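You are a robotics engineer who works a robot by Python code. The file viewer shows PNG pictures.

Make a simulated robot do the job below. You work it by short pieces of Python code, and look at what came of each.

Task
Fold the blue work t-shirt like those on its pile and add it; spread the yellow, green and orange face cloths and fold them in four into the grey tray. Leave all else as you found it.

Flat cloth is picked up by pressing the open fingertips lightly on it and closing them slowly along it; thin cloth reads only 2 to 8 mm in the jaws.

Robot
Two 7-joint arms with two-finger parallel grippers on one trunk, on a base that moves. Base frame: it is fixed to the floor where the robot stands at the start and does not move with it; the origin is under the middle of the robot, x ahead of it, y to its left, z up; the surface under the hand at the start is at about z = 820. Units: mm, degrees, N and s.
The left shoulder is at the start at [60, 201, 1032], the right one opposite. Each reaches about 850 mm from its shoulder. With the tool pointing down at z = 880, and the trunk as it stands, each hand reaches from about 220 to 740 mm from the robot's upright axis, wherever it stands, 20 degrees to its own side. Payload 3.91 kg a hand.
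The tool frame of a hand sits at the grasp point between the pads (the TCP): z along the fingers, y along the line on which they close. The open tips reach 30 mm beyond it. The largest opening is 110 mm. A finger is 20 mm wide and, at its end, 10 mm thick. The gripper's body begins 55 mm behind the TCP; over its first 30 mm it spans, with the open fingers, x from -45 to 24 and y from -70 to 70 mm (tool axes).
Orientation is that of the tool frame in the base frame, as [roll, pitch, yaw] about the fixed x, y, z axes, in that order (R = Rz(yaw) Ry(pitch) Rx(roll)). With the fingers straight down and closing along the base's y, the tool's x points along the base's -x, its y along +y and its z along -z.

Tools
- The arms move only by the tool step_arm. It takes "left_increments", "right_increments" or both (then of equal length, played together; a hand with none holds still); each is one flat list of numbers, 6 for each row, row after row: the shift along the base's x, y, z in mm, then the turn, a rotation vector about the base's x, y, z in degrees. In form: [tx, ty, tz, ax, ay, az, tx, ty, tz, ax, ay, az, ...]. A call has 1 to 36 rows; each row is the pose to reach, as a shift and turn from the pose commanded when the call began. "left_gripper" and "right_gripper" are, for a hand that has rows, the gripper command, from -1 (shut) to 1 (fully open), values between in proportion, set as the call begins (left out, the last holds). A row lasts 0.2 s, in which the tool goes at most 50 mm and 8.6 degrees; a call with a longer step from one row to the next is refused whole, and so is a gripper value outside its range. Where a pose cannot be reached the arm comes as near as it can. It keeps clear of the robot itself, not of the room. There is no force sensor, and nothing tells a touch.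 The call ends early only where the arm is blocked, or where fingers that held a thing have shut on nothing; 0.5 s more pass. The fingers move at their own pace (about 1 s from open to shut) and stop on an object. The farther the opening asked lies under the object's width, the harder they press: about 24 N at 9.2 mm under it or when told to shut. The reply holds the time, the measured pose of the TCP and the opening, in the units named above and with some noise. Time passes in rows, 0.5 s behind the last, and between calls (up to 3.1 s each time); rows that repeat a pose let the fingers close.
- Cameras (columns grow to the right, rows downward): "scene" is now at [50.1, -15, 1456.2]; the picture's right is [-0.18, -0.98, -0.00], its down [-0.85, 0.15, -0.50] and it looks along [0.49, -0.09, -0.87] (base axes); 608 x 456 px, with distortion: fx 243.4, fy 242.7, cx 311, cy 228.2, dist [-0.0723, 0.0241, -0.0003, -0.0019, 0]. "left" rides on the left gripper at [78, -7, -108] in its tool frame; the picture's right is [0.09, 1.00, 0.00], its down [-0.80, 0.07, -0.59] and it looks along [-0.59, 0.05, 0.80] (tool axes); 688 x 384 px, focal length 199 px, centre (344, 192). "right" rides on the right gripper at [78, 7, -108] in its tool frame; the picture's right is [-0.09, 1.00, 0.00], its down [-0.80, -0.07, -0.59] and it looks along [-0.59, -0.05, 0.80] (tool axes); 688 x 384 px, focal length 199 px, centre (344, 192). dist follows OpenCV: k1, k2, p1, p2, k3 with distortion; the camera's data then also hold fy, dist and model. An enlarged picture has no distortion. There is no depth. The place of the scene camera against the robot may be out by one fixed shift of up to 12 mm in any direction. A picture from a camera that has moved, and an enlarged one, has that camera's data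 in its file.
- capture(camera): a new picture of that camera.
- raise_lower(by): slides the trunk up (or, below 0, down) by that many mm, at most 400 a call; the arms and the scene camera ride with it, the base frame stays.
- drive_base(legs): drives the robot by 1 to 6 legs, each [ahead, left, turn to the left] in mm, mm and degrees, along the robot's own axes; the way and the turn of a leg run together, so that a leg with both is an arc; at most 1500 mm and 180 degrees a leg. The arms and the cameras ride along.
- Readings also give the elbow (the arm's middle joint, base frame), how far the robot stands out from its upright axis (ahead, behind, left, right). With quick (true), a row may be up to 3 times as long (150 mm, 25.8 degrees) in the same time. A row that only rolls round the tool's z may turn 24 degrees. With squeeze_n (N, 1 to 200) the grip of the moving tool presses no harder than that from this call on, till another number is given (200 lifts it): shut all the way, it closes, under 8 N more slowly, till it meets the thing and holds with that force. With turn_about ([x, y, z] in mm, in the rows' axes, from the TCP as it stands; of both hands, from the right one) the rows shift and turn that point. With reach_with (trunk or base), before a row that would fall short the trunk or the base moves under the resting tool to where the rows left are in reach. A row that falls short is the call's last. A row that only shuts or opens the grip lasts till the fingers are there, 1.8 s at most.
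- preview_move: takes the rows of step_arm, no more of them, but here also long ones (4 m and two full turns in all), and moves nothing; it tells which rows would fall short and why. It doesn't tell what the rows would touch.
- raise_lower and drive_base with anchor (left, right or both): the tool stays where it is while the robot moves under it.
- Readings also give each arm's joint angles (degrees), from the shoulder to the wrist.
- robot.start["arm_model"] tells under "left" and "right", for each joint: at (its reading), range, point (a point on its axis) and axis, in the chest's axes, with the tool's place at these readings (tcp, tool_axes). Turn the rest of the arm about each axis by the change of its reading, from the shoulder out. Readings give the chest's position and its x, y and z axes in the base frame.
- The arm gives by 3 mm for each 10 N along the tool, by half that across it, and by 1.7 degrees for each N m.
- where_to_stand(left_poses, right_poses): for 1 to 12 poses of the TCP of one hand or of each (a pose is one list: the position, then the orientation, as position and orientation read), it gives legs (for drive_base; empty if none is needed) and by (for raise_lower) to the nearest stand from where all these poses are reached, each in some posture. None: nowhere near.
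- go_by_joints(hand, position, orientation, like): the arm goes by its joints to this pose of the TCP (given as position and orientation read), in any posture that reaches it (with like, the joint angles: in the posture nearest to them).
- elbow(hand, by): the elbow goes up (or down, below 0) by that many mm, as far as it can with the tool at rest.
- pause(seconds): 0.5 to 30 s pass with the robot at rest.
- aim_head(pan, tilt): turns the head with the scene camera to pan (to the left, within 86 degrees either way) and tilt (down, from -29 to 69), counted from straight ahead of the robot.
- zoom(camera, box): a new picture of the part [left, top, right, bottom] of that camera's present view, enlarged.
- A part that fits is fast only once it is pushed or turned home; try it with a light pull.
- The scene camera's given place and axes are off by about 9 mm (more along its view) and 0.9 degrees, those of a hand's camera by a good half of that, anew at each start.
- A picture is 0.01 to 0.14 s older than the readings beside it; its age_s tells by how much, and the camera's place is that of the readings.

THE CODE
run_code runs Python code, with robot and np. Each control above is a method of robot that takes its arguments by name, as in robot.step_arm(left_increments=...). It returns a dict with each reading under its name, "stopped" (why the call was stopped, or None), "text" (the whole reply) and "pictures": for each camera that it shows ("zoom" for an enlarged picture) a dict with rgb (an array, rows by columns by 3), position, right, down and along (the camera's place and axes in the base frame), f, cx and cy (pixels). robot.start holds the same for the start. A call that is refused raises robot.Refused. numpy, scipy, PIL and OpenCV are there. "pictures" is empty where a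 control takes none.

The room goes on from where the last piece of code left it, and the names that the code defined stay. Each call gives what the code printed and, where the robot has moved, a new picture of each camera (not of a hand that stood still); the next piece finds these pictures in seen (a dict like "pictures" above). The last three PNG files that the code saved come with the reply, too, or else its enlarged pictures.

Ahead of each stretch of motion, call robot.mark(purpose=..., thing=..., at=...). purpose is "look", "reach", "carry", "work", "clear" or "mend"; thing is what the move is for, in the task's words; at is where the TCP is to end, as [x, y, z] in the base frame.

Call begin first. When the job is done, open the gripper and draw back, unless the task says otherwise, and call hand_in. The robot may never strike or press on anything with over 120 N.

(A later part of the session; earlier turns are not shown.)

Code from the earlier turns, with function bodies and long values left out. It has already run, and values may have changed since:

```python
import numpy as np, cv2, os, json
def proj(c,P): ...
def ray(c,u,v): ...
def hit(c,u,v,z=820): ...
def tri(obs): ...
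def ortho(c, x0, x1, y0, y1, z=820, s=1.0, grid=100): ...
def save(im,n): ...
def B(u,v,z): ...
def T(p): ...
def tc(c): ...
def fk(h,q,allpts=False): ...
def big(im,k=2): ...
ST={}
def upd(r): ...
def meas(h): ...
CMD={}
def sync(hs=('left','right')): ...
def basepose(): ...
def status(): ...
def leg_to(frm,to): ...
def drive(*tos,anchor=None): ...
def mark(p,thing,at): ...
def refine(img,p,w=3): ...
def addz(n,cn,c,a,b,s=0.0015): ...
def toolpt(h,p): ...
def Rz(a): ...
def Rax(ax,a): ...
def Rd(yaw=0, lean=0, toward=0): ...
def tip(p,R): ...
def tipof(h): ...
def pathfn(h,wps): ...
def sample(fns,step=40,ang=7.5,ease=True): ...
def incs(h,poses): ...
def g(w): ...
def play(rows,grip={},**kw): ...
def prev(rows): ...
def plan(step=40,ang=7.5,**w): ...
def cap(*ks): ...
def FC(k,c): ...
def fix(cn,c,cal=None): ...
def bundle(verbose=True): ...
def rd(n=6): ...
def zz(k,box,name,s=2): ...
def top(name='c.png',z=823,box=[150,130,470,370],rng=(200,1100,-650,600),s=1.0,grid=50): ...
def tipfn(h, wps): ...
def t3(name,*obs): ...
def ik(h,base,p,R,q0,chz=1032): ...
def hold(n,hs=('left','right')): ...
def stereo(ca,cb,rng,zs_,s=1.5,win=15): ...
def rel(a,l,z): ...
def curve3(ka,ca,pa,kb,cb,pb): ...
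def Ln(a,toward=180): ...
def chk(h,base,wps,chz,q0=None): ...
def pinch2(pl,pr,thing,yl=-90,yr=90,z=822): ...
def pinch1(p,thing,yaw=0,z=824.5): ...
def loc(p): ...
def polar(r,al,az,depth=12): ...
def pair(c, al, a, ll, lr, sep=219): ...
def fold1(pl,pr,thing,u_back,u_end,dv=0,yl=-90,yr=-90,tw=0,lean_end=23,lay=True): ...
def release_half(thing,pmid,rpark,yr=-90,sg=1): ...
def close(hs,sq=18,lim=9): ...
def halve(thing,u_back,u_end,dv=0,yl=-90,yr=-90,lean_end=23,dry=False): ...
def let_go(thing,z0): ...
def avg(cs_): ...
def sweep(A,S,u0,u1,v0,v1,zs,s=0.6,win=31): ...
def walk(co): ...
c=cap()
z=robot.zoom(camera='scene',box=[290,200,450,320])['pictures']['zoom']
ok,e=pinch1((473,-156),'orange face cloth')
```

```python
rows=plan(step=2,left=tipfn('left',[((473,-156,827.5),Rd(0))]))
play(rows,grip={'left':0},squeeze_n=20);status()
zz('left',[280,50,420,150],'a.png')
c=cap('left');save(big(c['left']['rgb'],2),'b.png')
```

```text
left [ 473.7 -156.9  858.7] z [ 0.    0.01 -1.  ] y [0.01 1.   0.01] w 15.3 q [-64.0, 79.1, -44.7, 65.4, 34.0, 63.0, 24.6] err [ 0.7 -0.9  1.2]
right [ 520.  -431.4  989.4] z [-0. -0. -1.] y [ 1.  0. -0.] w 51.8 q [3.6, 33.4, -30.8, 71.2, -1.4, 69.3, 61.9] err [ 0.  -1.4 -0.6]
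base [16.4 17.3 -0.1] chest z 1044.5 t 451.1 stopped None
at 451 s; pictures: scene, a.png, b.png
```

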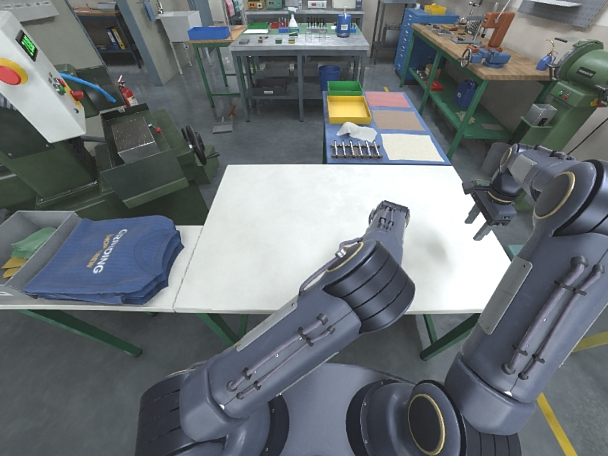

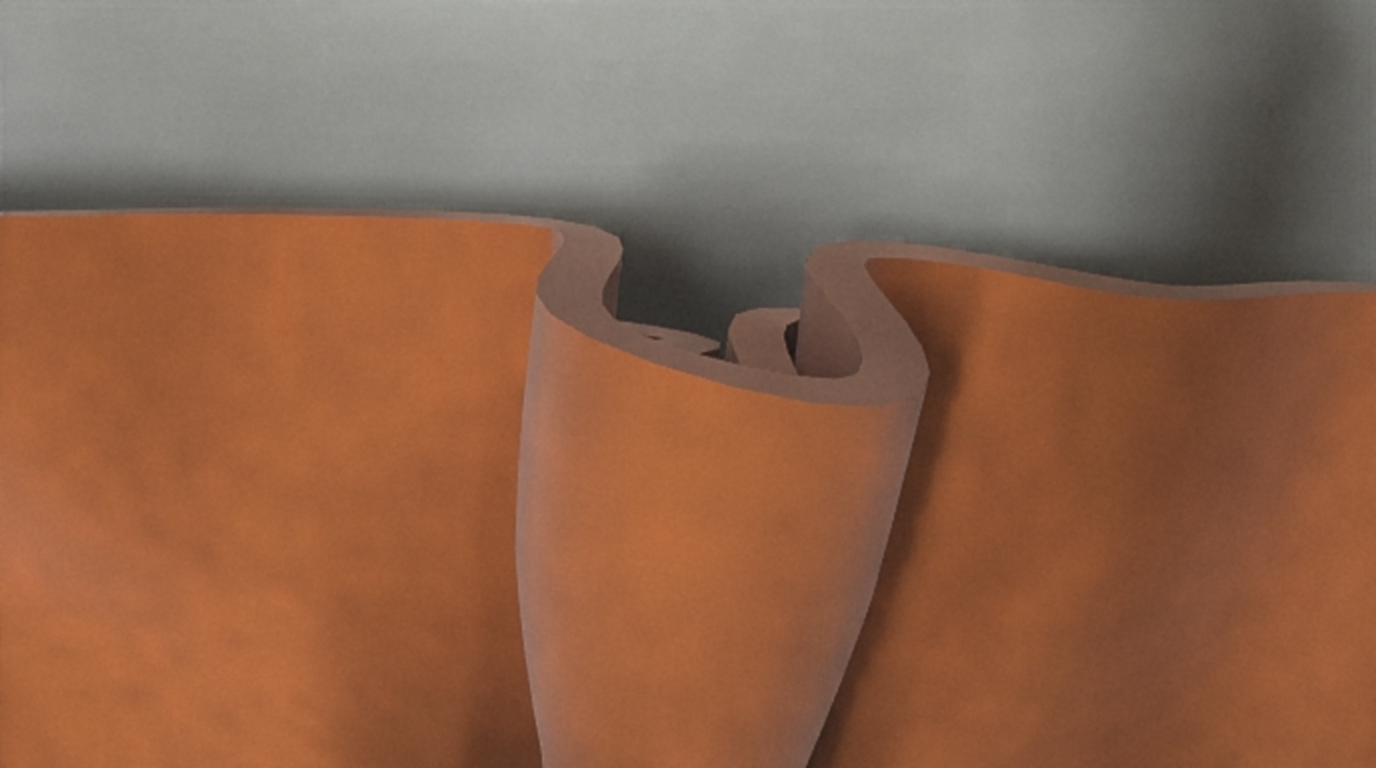

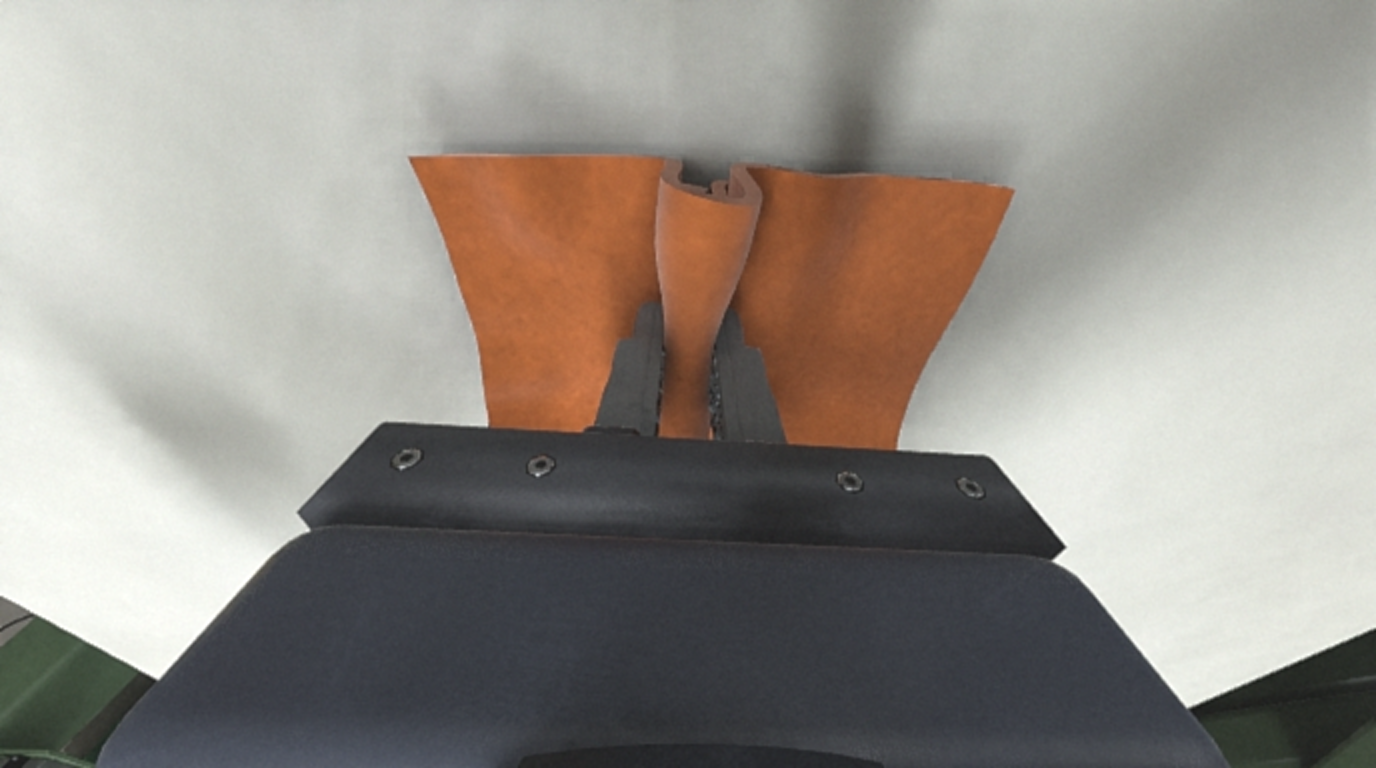

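```python
mark('carry','orange face cloth',(440,40,1065))
rows=plan(step=32,ang=7,left=tipfn('left',[((473,-154,900),Rd(0)),((465,-110,985),Rd(-14)),((440,40,1035),Rd(-45))]))
prev(rows);play(rows,squeeze_n=20);status()
c=cap('left','scene')
zz('left',[230,40,460,220],'a.png')
zz('scene',[230,170,390,290],'b.png')
```

```text
12 rows; every row is in reach
left [ 440.4   39.6 1066. ] z [ 0. -0. -1.] y [0.7  0.71 0.  ] w 11.4 q [-67.2, 37.5, -50.5, 89.0, 10.0, 72.9, -27.1] err [ 0.4 -0.4  1. ]
right [ 520.  -431.6  989.4] z [-0. -0. -1.] y [ 1.  0. -0.] w 51.8 q [3.7, 33.5, -30.7, 71.1, -1.3, 69.2, 61.8] err [-0.  -1.6 -0.6]
base [16.4 17.3 -0.1] chest z 1045.4 t 454.0 stopped None
at 455 s; pictures: scene, left, a.png, b.png
```

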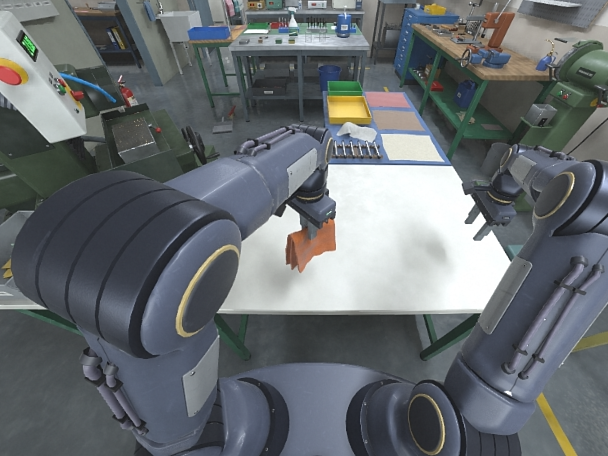

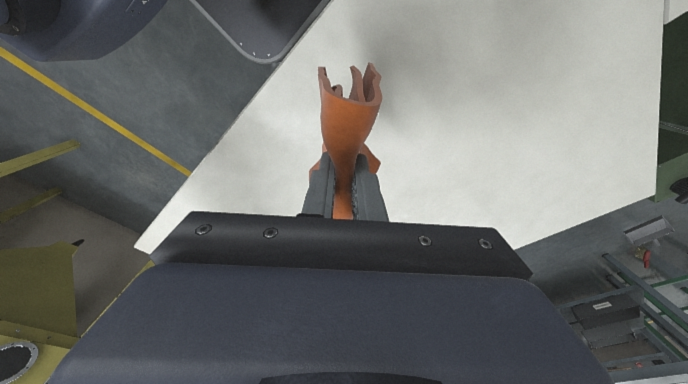

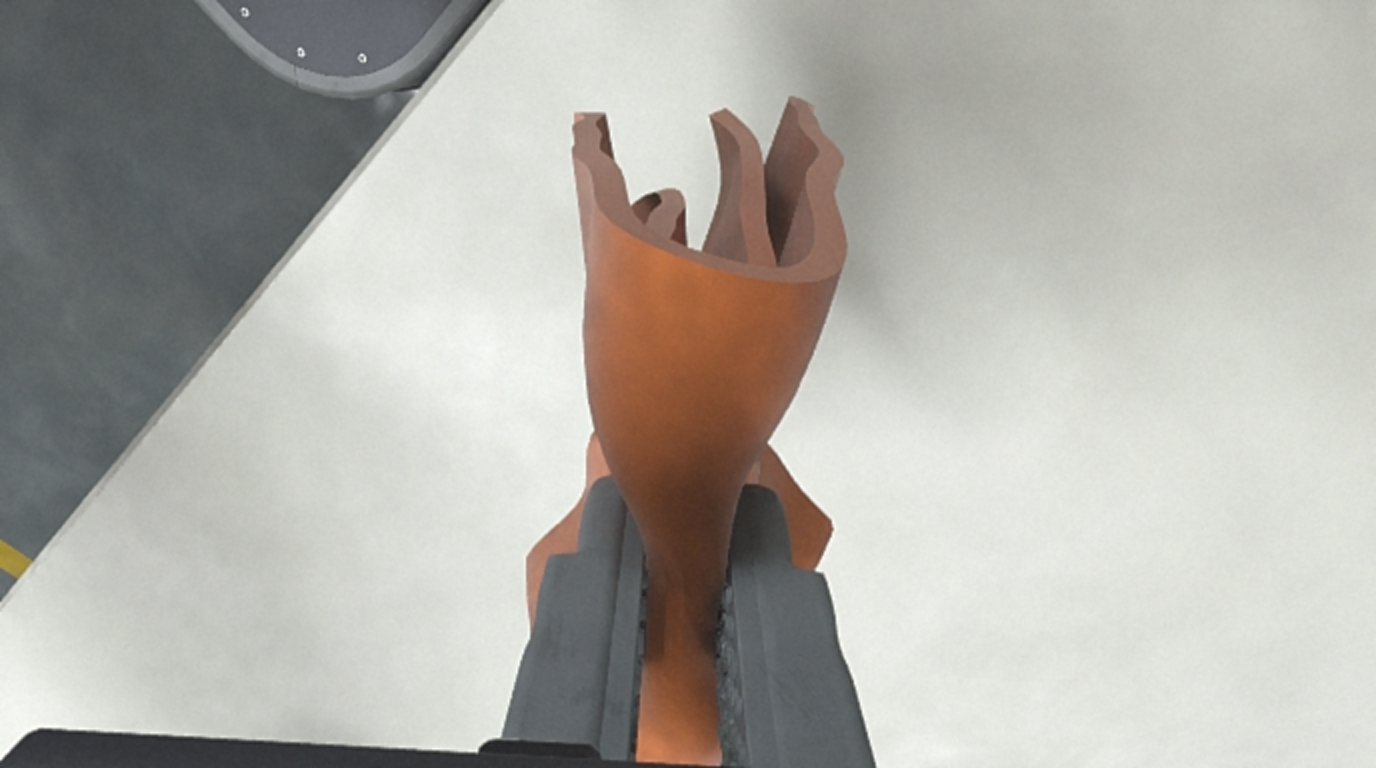

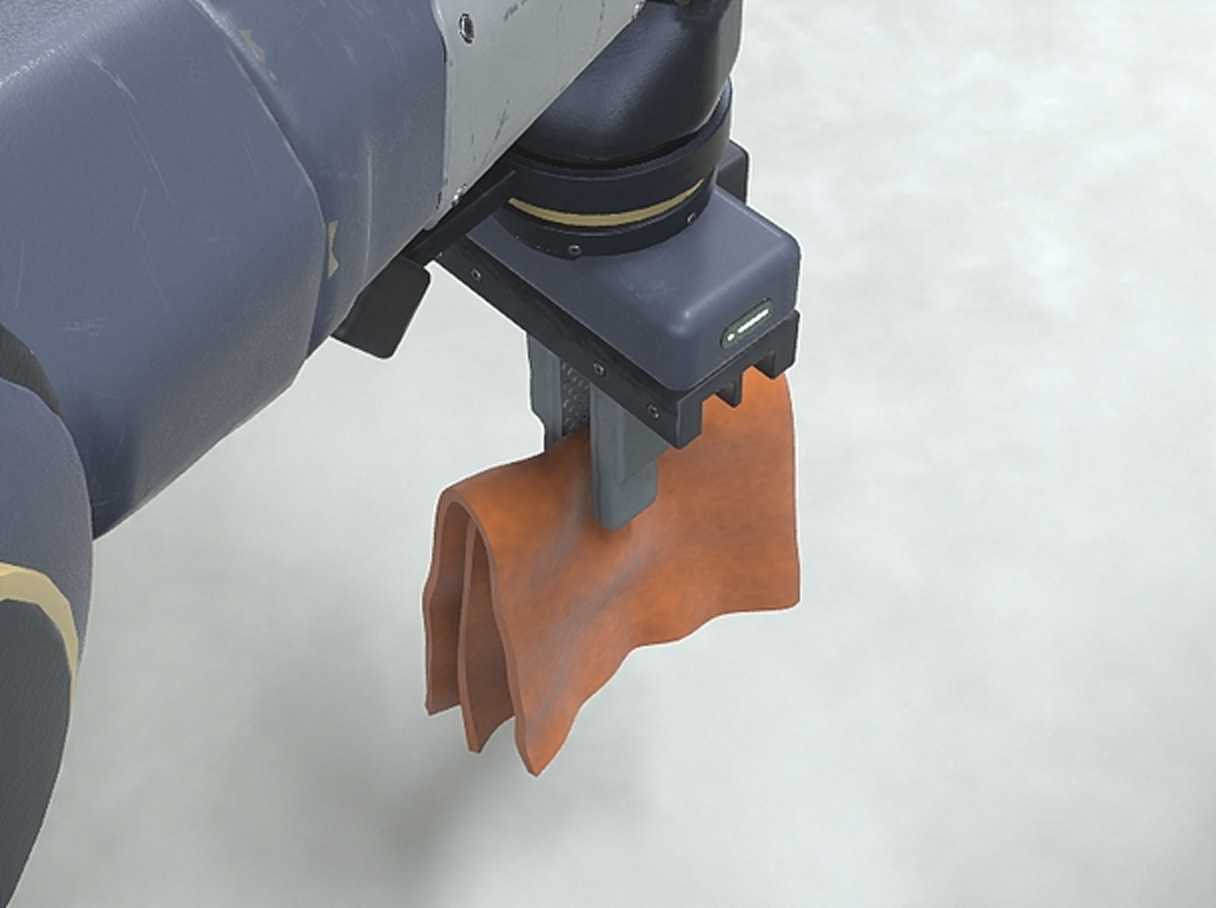

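```python
zl=robot.zoom(camera='left',box=[230,40,460,220])['pictures']['zoom'];zs=robot.zoom(camera='scene',box=[230,170,390,290])['pictures']['zoom']
Pt=tipof('left');Rt=CMD['left'][1]
for n,a,b in [('outer lead',(797,100),(428,712)),('inner lead',(720,115),(475,750)),('outer trail',(590,117),(535,773)),('tube trail',(528,560),(798,605)),('crest open end',(740,272),(455,495))]:
    p=t3(n,('left',zl,*a),('scene',zs,*b));print('   tool',(Rt.T@(p-Pt)).round(0))
bs=(15,437,0)
q=chk('left',bs,[((395,965,1035),Rd(-90)),((392,965,975),Ln(5,0)@Rd(-90)),((392,965,945),Ln(22,0)@Rd(-90)),((445,965,900),Ln(30,0)@Rd(-90)),((475,965,888),Ln(30,0)@Rd(-90)),((505,965,940),Ln(24,0)@Rd(-90))],1045,q0=[-9,37,-62,72,18,73,-130])
```

```text
outer lead [411. 100. 946.] [0.3 0.3]
   tool [63. 21. 89.]
inner lead [403.  84. 935.] [0.3 0.3]
   tool [ 58.   5. 100.]
outer trail [383.  62. 953.] [0.8 0.8]
   tool [ 56. -25.  82.]
tube trail [451. -29. 954.] [1.3 1.3]
   tool [-57. -41.  81.]
crest open end [ 404.   79. 1077.] [1.4 1.4]
   tool [ 53.   3. -42.]
left [ 395  965 1035] [  -9.   24.  -66.   77.   10.   77. -143.] 0.0
left [392 965 975] [  -4.   31.  -64.   80.   12.   72. -144.] 0.0
left [392 965 945] [   1.   45.  -62.   70.    9.   83. -141.] 0.0
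left [445 965 900] [  10.   59.  -58.   50.   12.   95. -136.] 0.0
left [475 965 888] [  14.   64.  -57.   39.   14.  100. -133.] 0.0
left [505 965 940] [  15.   61.  -55.   30.   16.  105. -132.] 0.0
at 455 s; pictures: 666_zoom.png, 667_zoom.png
```

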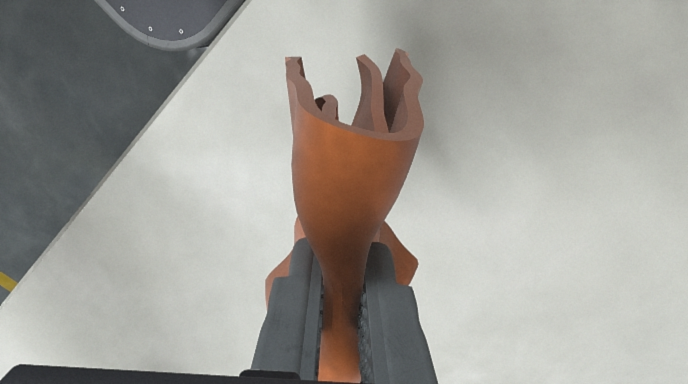

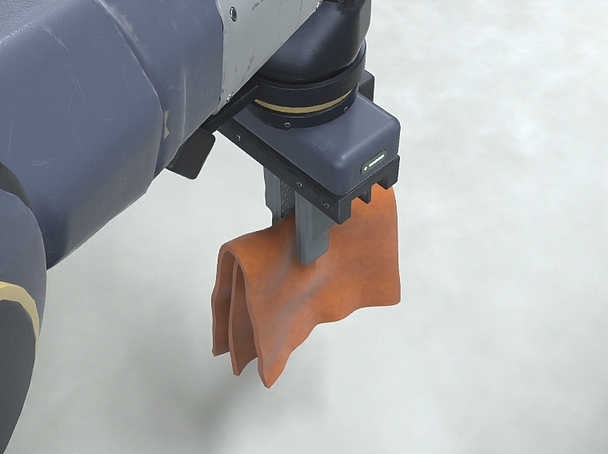

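```python
bs=(15,437,0)
q=chk('left',bs,[((575,965,1030),Ln(20)@Rd(90)),((572,965,985),Ln(26)@Rd(90)),((515,965,935),Ln(31)@Rd(90)),((478,965,890),Ln(35)@Rd(90)),((440,965,950),Ln(33)@Rd(90))],1045,q0=[-9,37,-62,72,18,73,40])
rows=plan(step=42,ang=8,left=tipfn('left',[((480,210,1038),Ln(4)@Rd(0)),((530,380,1036),Ln(12)@Rd(45)),((574,545,1032),Ln(20)@Rd(90))]))
prev(rows)
```

```text
left [ 575  965 1030] [  3.  38. -55.  57.  32.  69.  39.] 0.0
left [572 965 985] [  4.  36. -51.  70.  37.  55.  31.] 0.0
left [515 965 935] [  9.  29. -45.  89.  46.  41.  12.] 0.0
left [478 965 890] [ 20.  27. -38.  99.  61.  35. -10.] 0.0
left [440 965 950] [ 11.  17. -46. 100.  45.  40.   3.] 0.0
19 rows; every row is in reach
at 455 s; pictures: scene
```

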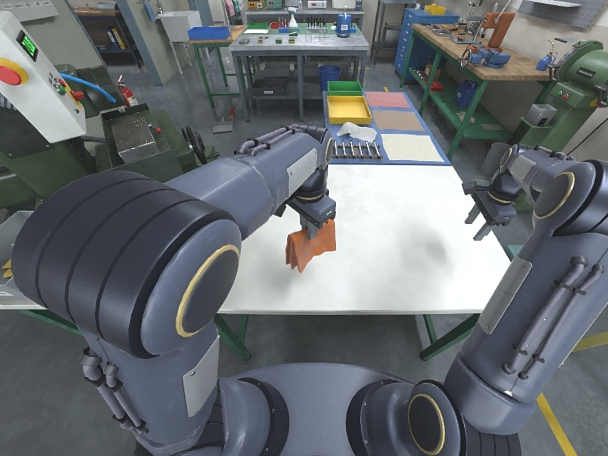

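```python
mark('carry','orange face cloth',(564,965,1060))
ok=play(rows,squeeze_n=20)
if ok: drive((15,437,0))
status()
c=cap('left');kL1=FC('left',c['left'])
z1=zz('left',[200,20,490,220],'a.png');kz1=FC('left',z1)
save(big(c['left']['rgb'],2),'b.png')
```

```text
left [ 560.9  965.5 1060.8] z [ 0.34  0.   -0.94] y [-0.94 -0.   -0.34] w 11.9 q [-2.2, 42.9, -69.8, 57.9, 44.9, 73.1, 34.3] err [0. 0. 0.]
right [516.8  -8.7 989.5] z [-0. -0. -1.] y [ 1.  0. -0.] w 51.8 q [3.7, 33.4, -30.8, 71.3, -1.4, 69.2, 61.8] err [0. 0. 0.]
base [6.500e+00 4.429e+02 4.000e-01] chest z 1045.5 t 462.6 stopped None
at 463 s; pictures: scene, right, left, a.png, b.png
```

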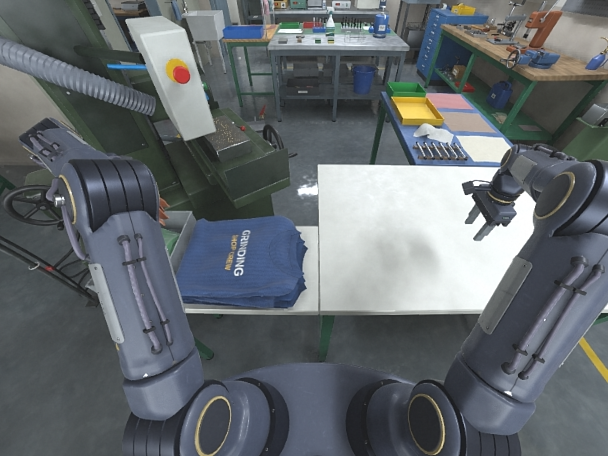

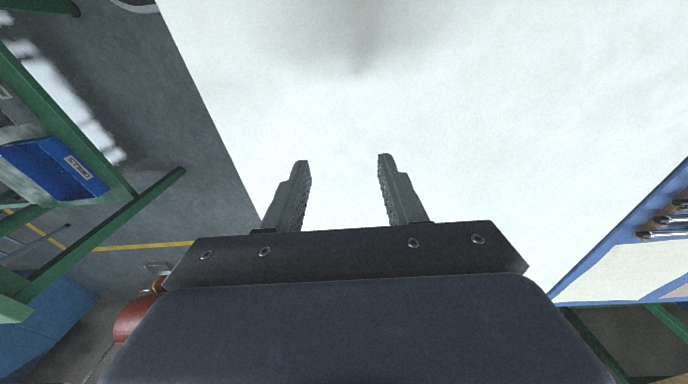

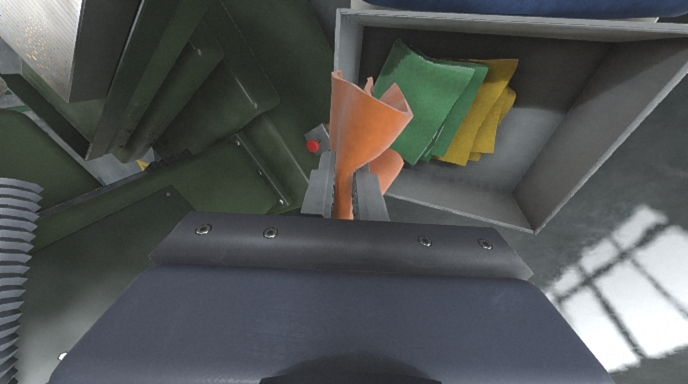

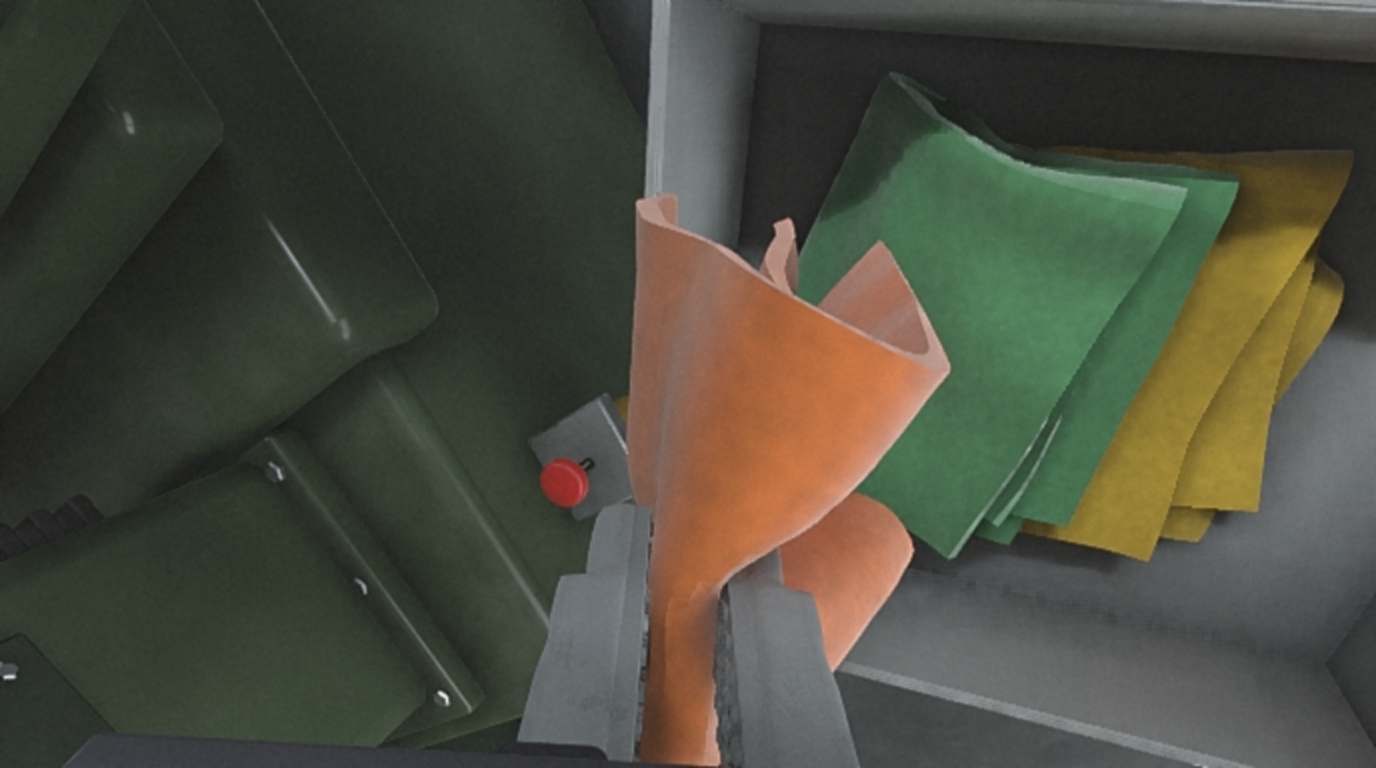

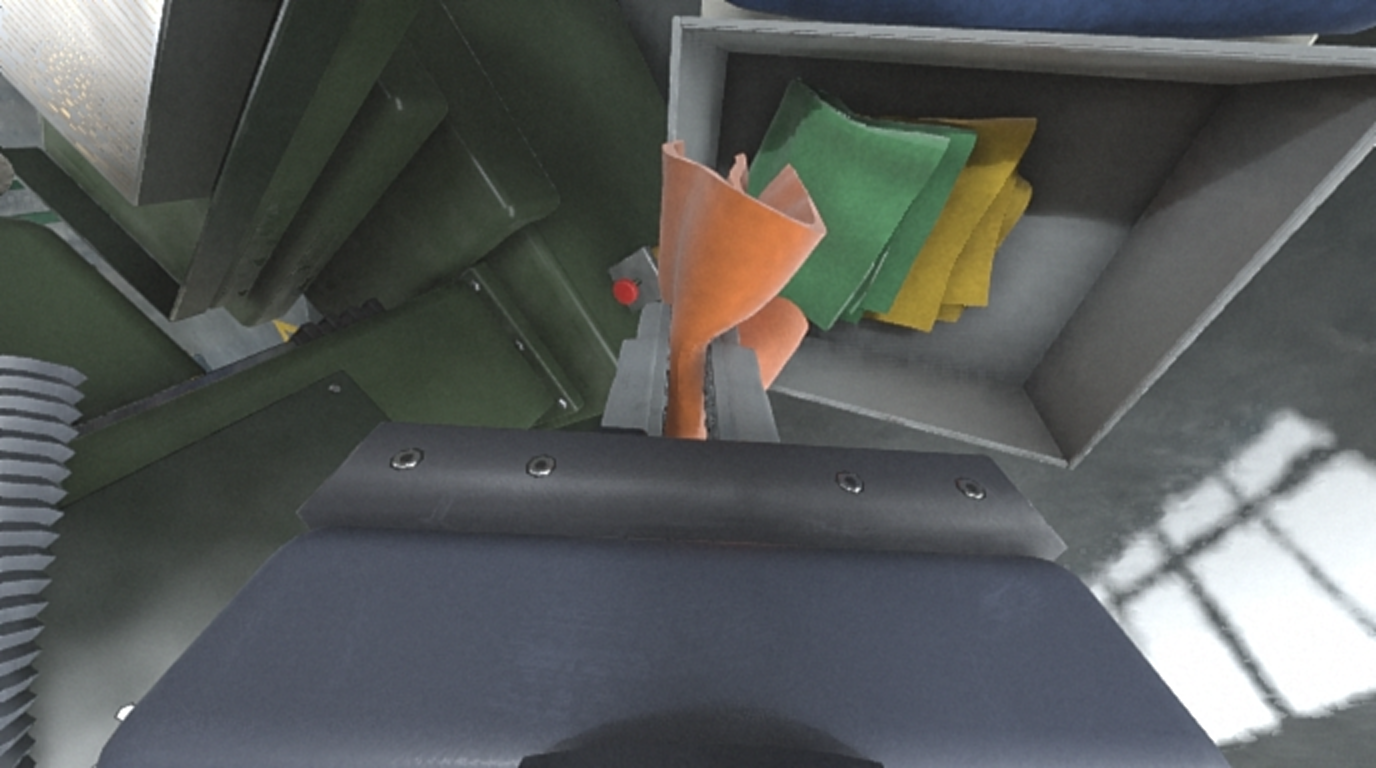

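```python
Cprev=np.array([484.3,915.5,1014.6])+Rd(-8)@np.array([78,-7,-108.])
def two(n,p,px):
    a=Cprev;da=np.array([*p,865.])-a;da/=np.linalg.norm(da)
    b=np.array(kz1['position']);db=ray(kz1,px[0]/2,px[1]/2);db/=np.linalg.norm(db)
    s=np.linalg.lstsq(np.c_[da,-db],b-a,rcond=None)[0];A=a+s[0]*da;Bq=b+s[1]*db
    print(n,((A+Bq)/2).round(0),round(np.linalg.norm(A-Bq),1))
for n,p,px in [('crest corner',(562,884),(893,75)),('top tube',(485,903),(1185,190)),('bot tube',(467,897),(1237,183)),('g top corner',(514,1030),(950,558)),('g inner top',(503,1012),(997,525)),('g inner bot',(471,1007),(1082,525)),('g outer bot',(487,1020),(1010,543)),('y tube',(435,890),(1353,152)),('y top corner',(436,1015),(1148,560)),('y inner',(409,990),(1258,512)),('y bot',(418,1005),(1200,541))]: two(n,p,px)
print(tipof('left'))
for n,px,zt in [('outer lead',(880,243),89),('inner lead',(785,222),100),('outer trail',(660,197),82),('tube lead',(912,550),95)]:
    d=ray(kz1,px[0]/2,px[1]/2);Rt=CMD['left'][1];o=Rt.T@(np.array(kz1['position'])-tipof('left'));dd=Rt.T@d
    pt=o+dd*(zt-o[2])/dd[2];print(n,pt.round(0),(tipof('left')+Rt@pt).round(0))
print([hit(FC('left',c['left']),x/2,y/2,910).round(0) for x,y in [(678,20),(1070,466)]])
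```

```text
crest corner [574. 880. 845.] 2.3
top tube [482. 902. 875.] 2.6
bot tube [467. 898. 865.] 1.4
g top corner [ 512. 1029.  869.] 1.0
g inner top [ 500. 1010.  873.] 1.3
g inner bot [ 471. 1007.  866.] 0.1
g outer bot [ 491. 1025.  853.] 0.0
y tube [437. 888. 845.] 0.5
y top corner [ 439. 1023.  843.] 0.5
y inner [409. 998. 837.] 1.1
y bot [ 420. 1017.  828.] 0.2
[ 571.11512526  965.62882004 1032.60926431]
outer lead [48. 48. 89.] [557. 918. 933.]
inner lead [ 49.  24. 100.] [583. 916. 930.]
outer trail [ 54. -10.  82.] [609. 912. 959.]
tube lead [-43.  80.  95.] [ 528. 1008.  916.]
[array([630., 863., 910.]), array([ 348., 1065.,  910.])]
at 463 s; pictures: none, as the robot has not moved
```

```python
mark('carry','orange face cloth',(452,960,910))
W=[(588,992,20),(590,958,21),(564,951,23),(538,948,25)]
rows=plan(step=22,left=tipfn('left',[((u,960,z),Ln(a)@Rd(90)) for u,z,a in W]))
prev(rows);play(rows,squeeze_n=20);status()
c=cap('left')
z2=zz('left',[200,20,490,220],'a.png');kz2=FC('left',z2)
zz('scene',[110,170,220,290],'b.png')
```

```text
8 rows; every row is in reach
left [525.2 960.2 974.7] z [ 0.42  0.   -0.91] y [-0.91  0.   -0.42] w 11.8 q [-3.1, 40.1, -65.1, 79.7, 51.7, 54.3, 18.3] err [-0.1  0.2 -0.5]
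right [516.7  -8.  989.7] z [-0. -0. -1.] y [ 1.  0. -0.] w 51.8 q [3.7, 33.5, -30.8, 71.2, -1.3, 69.2, 61.8] err [-0.1  0.7  0.2]
base [6.50e+00 4.43e+02 4.00e-01] chest z 1045.7 t 464.7 stopped None
at 465 s; pictures: scene, left, a.png, b.png
```

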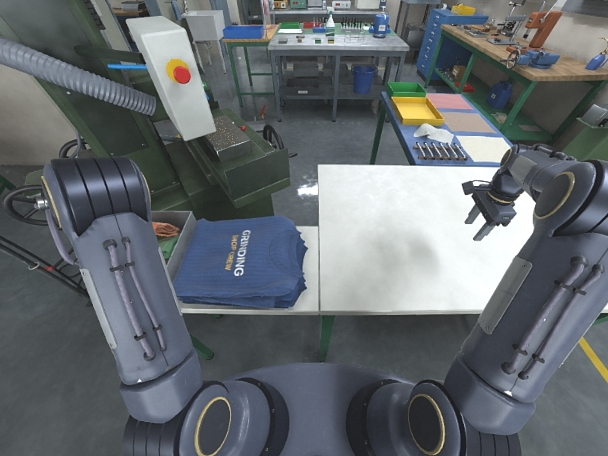

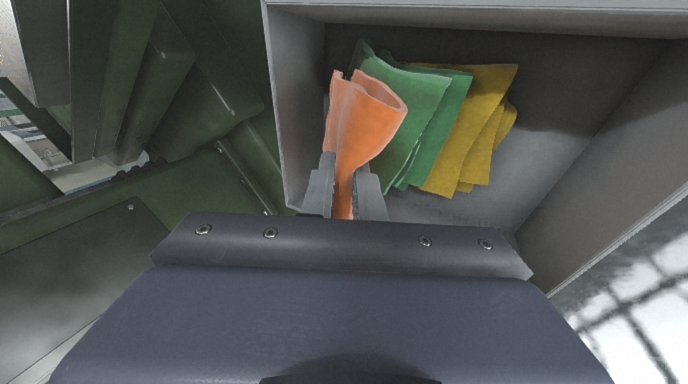

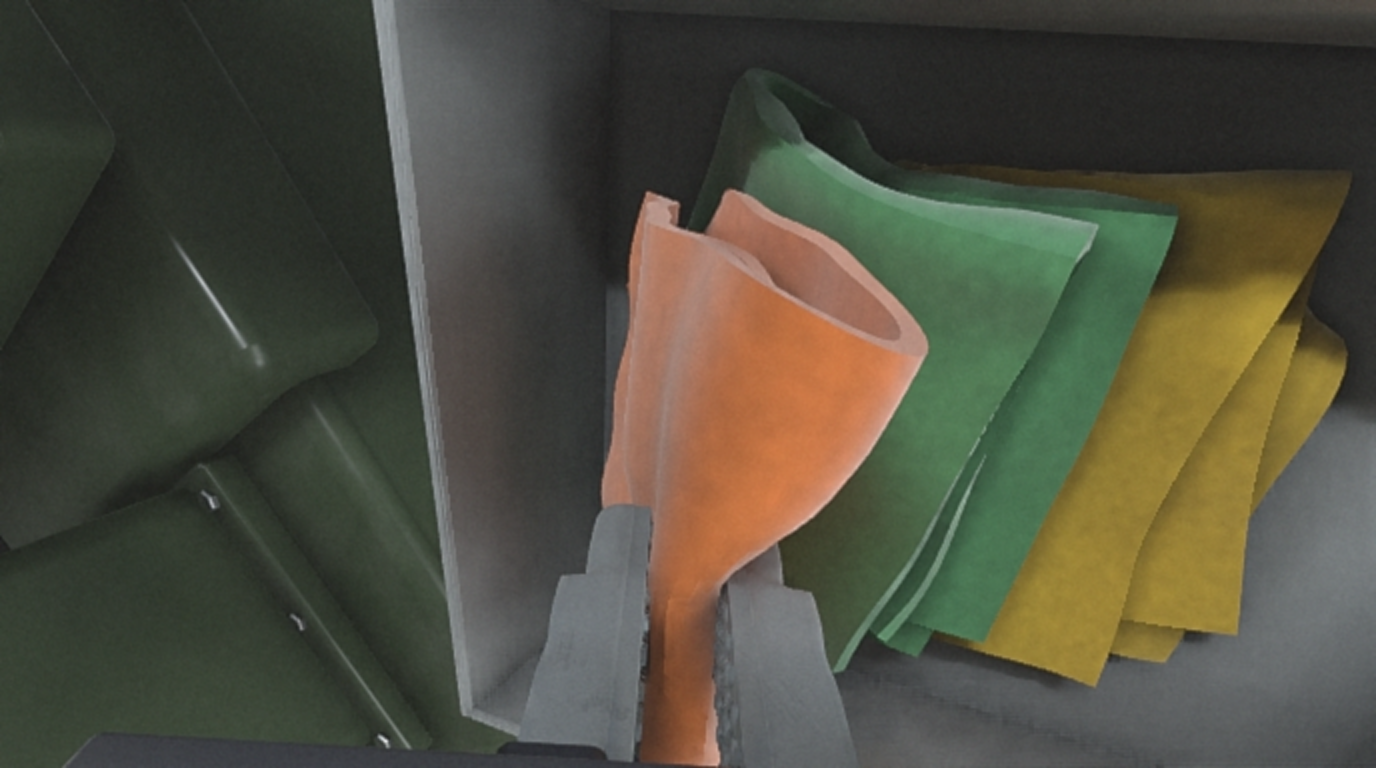

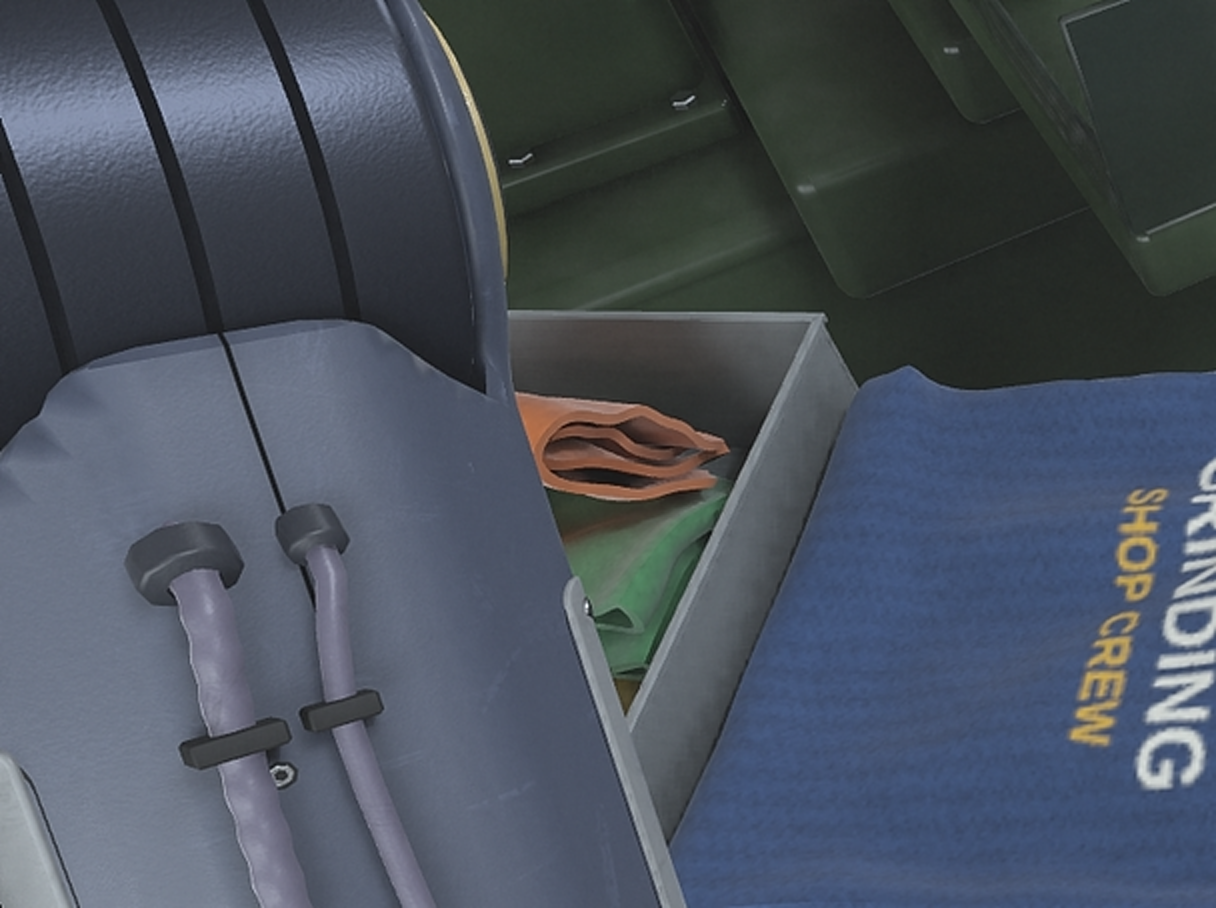

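```python
W=[(515,932,28),(496,910,32),(481,886,35)]
rows=plan(step=20,left=tipfn('left',[((u,960,z),Ln(a)@Rd(90)) for u,z,a in W]))
prev(rows);play(rows,squeeze_n=20);status()
c=cap('left')
z3=zz('left',[200,20,490,220],'a.png');kz3=FC('left',z3)
zz('scene',[130,195,210,275],'b.png')
```

```text
6 rows; every row is in reach
left [463.5 960.8 910.4] z [ 0.57 -0.   -0.82] y [-0.82  0.   -0.57] w 11.8 q [9.6, 32.2, -50.8, 99.0, 71.0, 40.0, -14.4] err [-0.3  0.8 -0.2]
right [516.7  -7.9 989.8] z [-0. -0. -1.] y [ 1.  0. -0.] w 51.8 q [3.7, 33.5, -30.7, 71.2, -1.3, 69.2, 61.8] err [-0.1  0.9  0.3]
base [6.50e+00 4.43e+02 4.00e-01] chest z 1045.8 t 466.4 stopped None
at 467 s; pictures: scene, left, a.png, b.png
```

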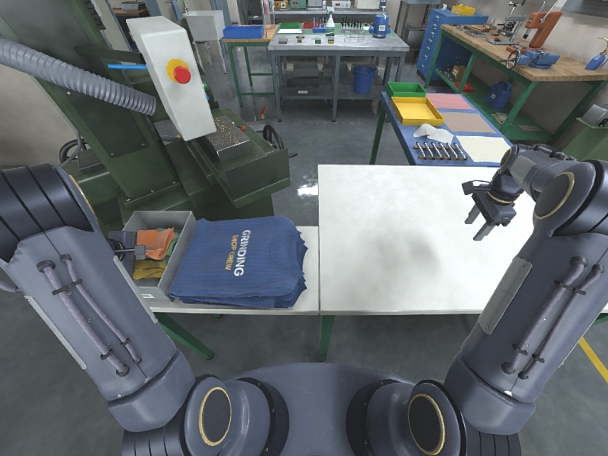

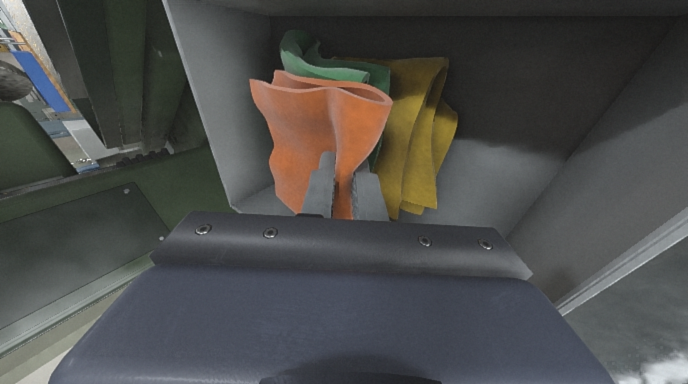

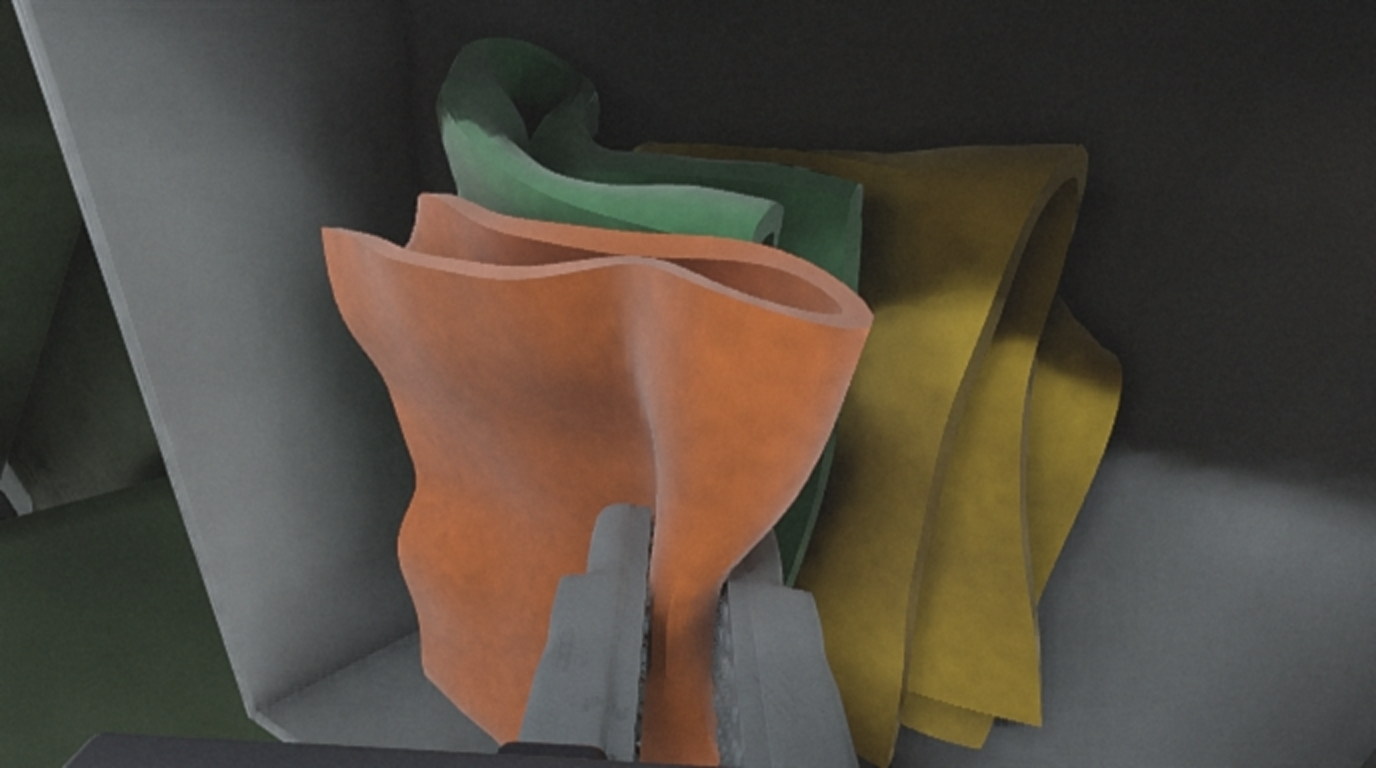

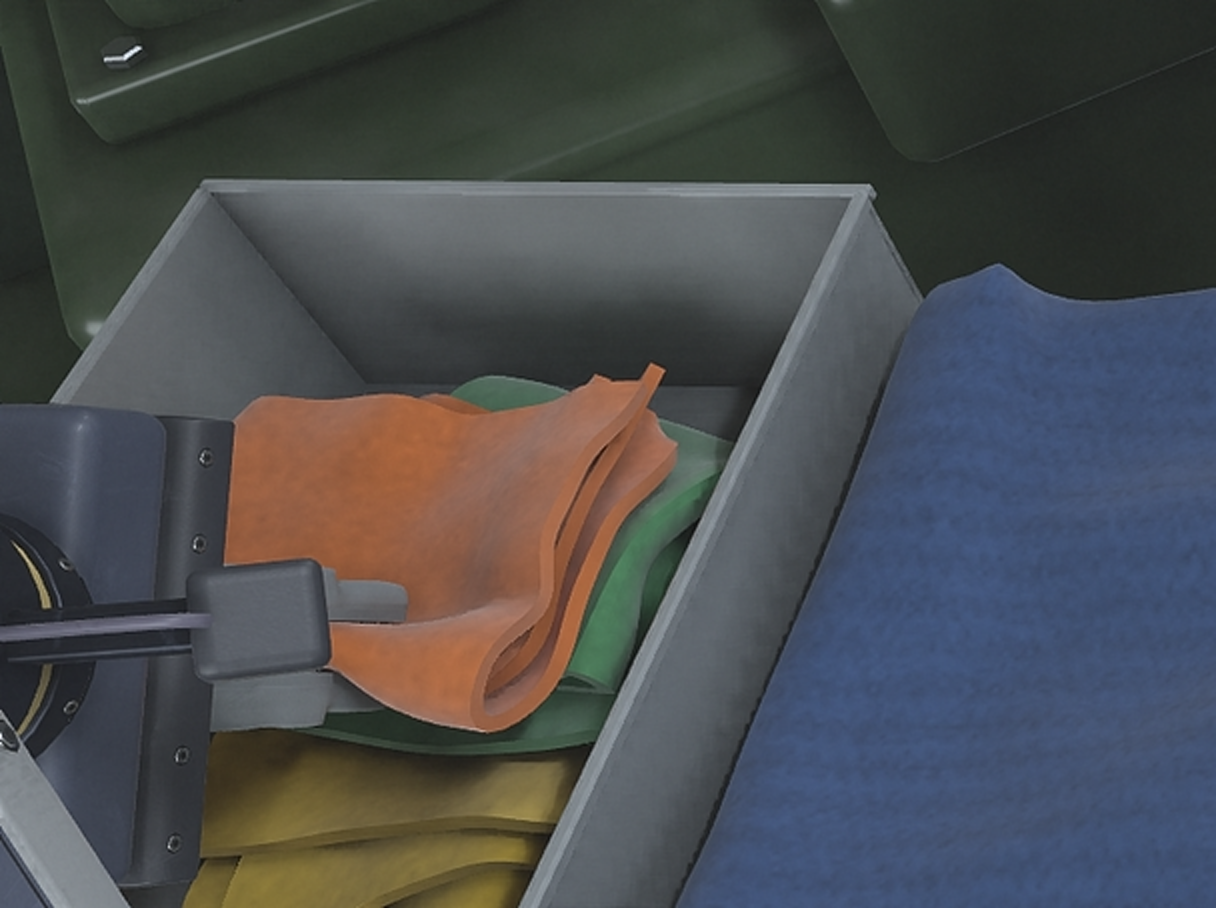

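```python
mark('clear','orange face cloth',(440,950,1030))
play(hold(1,('left',)),grip={'left':36},squeeze_n=200)
W=[(459,960,910,35),(436,960,945,32),(446,950,1000,12)]
rows=plan(step=22,left=tipfn('left',[((u,v,z),Ln(a)@Rd(90)) for u,v,z,a in W]))
prev(rows);play(rows);status()
c=cap('left');k=FC('left',c['left'])
z4=zz('left',[180,20,470,220],'a.png');kz4=FC('left',z4)
zs=zz('scene',[120,195,210,305],'b.png')
save(ortho(k,350,640,850,1080,z=885,s=0.4,grid=50),'c.png')
```

```text
8 rows; every row is in reach
left [ 439.6  950.6 1028.7] z [ 0.21 -0.   -0.98] y [-0.98  0.   -0.21] w 35.8 q [-14.9, 32.4, -77.7, 83.6, 33.2, 65.7, 26.0] err [-0.2  0.6 -0.6]
right [516.6  -7.9 989.8] z [-0. -0. -1.] y [ 1.  0. -0.] w 51.8 q [3.7, 33.5, -30.7, 71.2, -1.3, 69.2, 61.8] err [-0.1  0.8  0.3]
base [6.50e+00 4.43e+02 4.00e-01] chest z 1045.5 t 469.9 stopped None
at 470 s; pictures: scene, left, a.png, b.png, c.png
```

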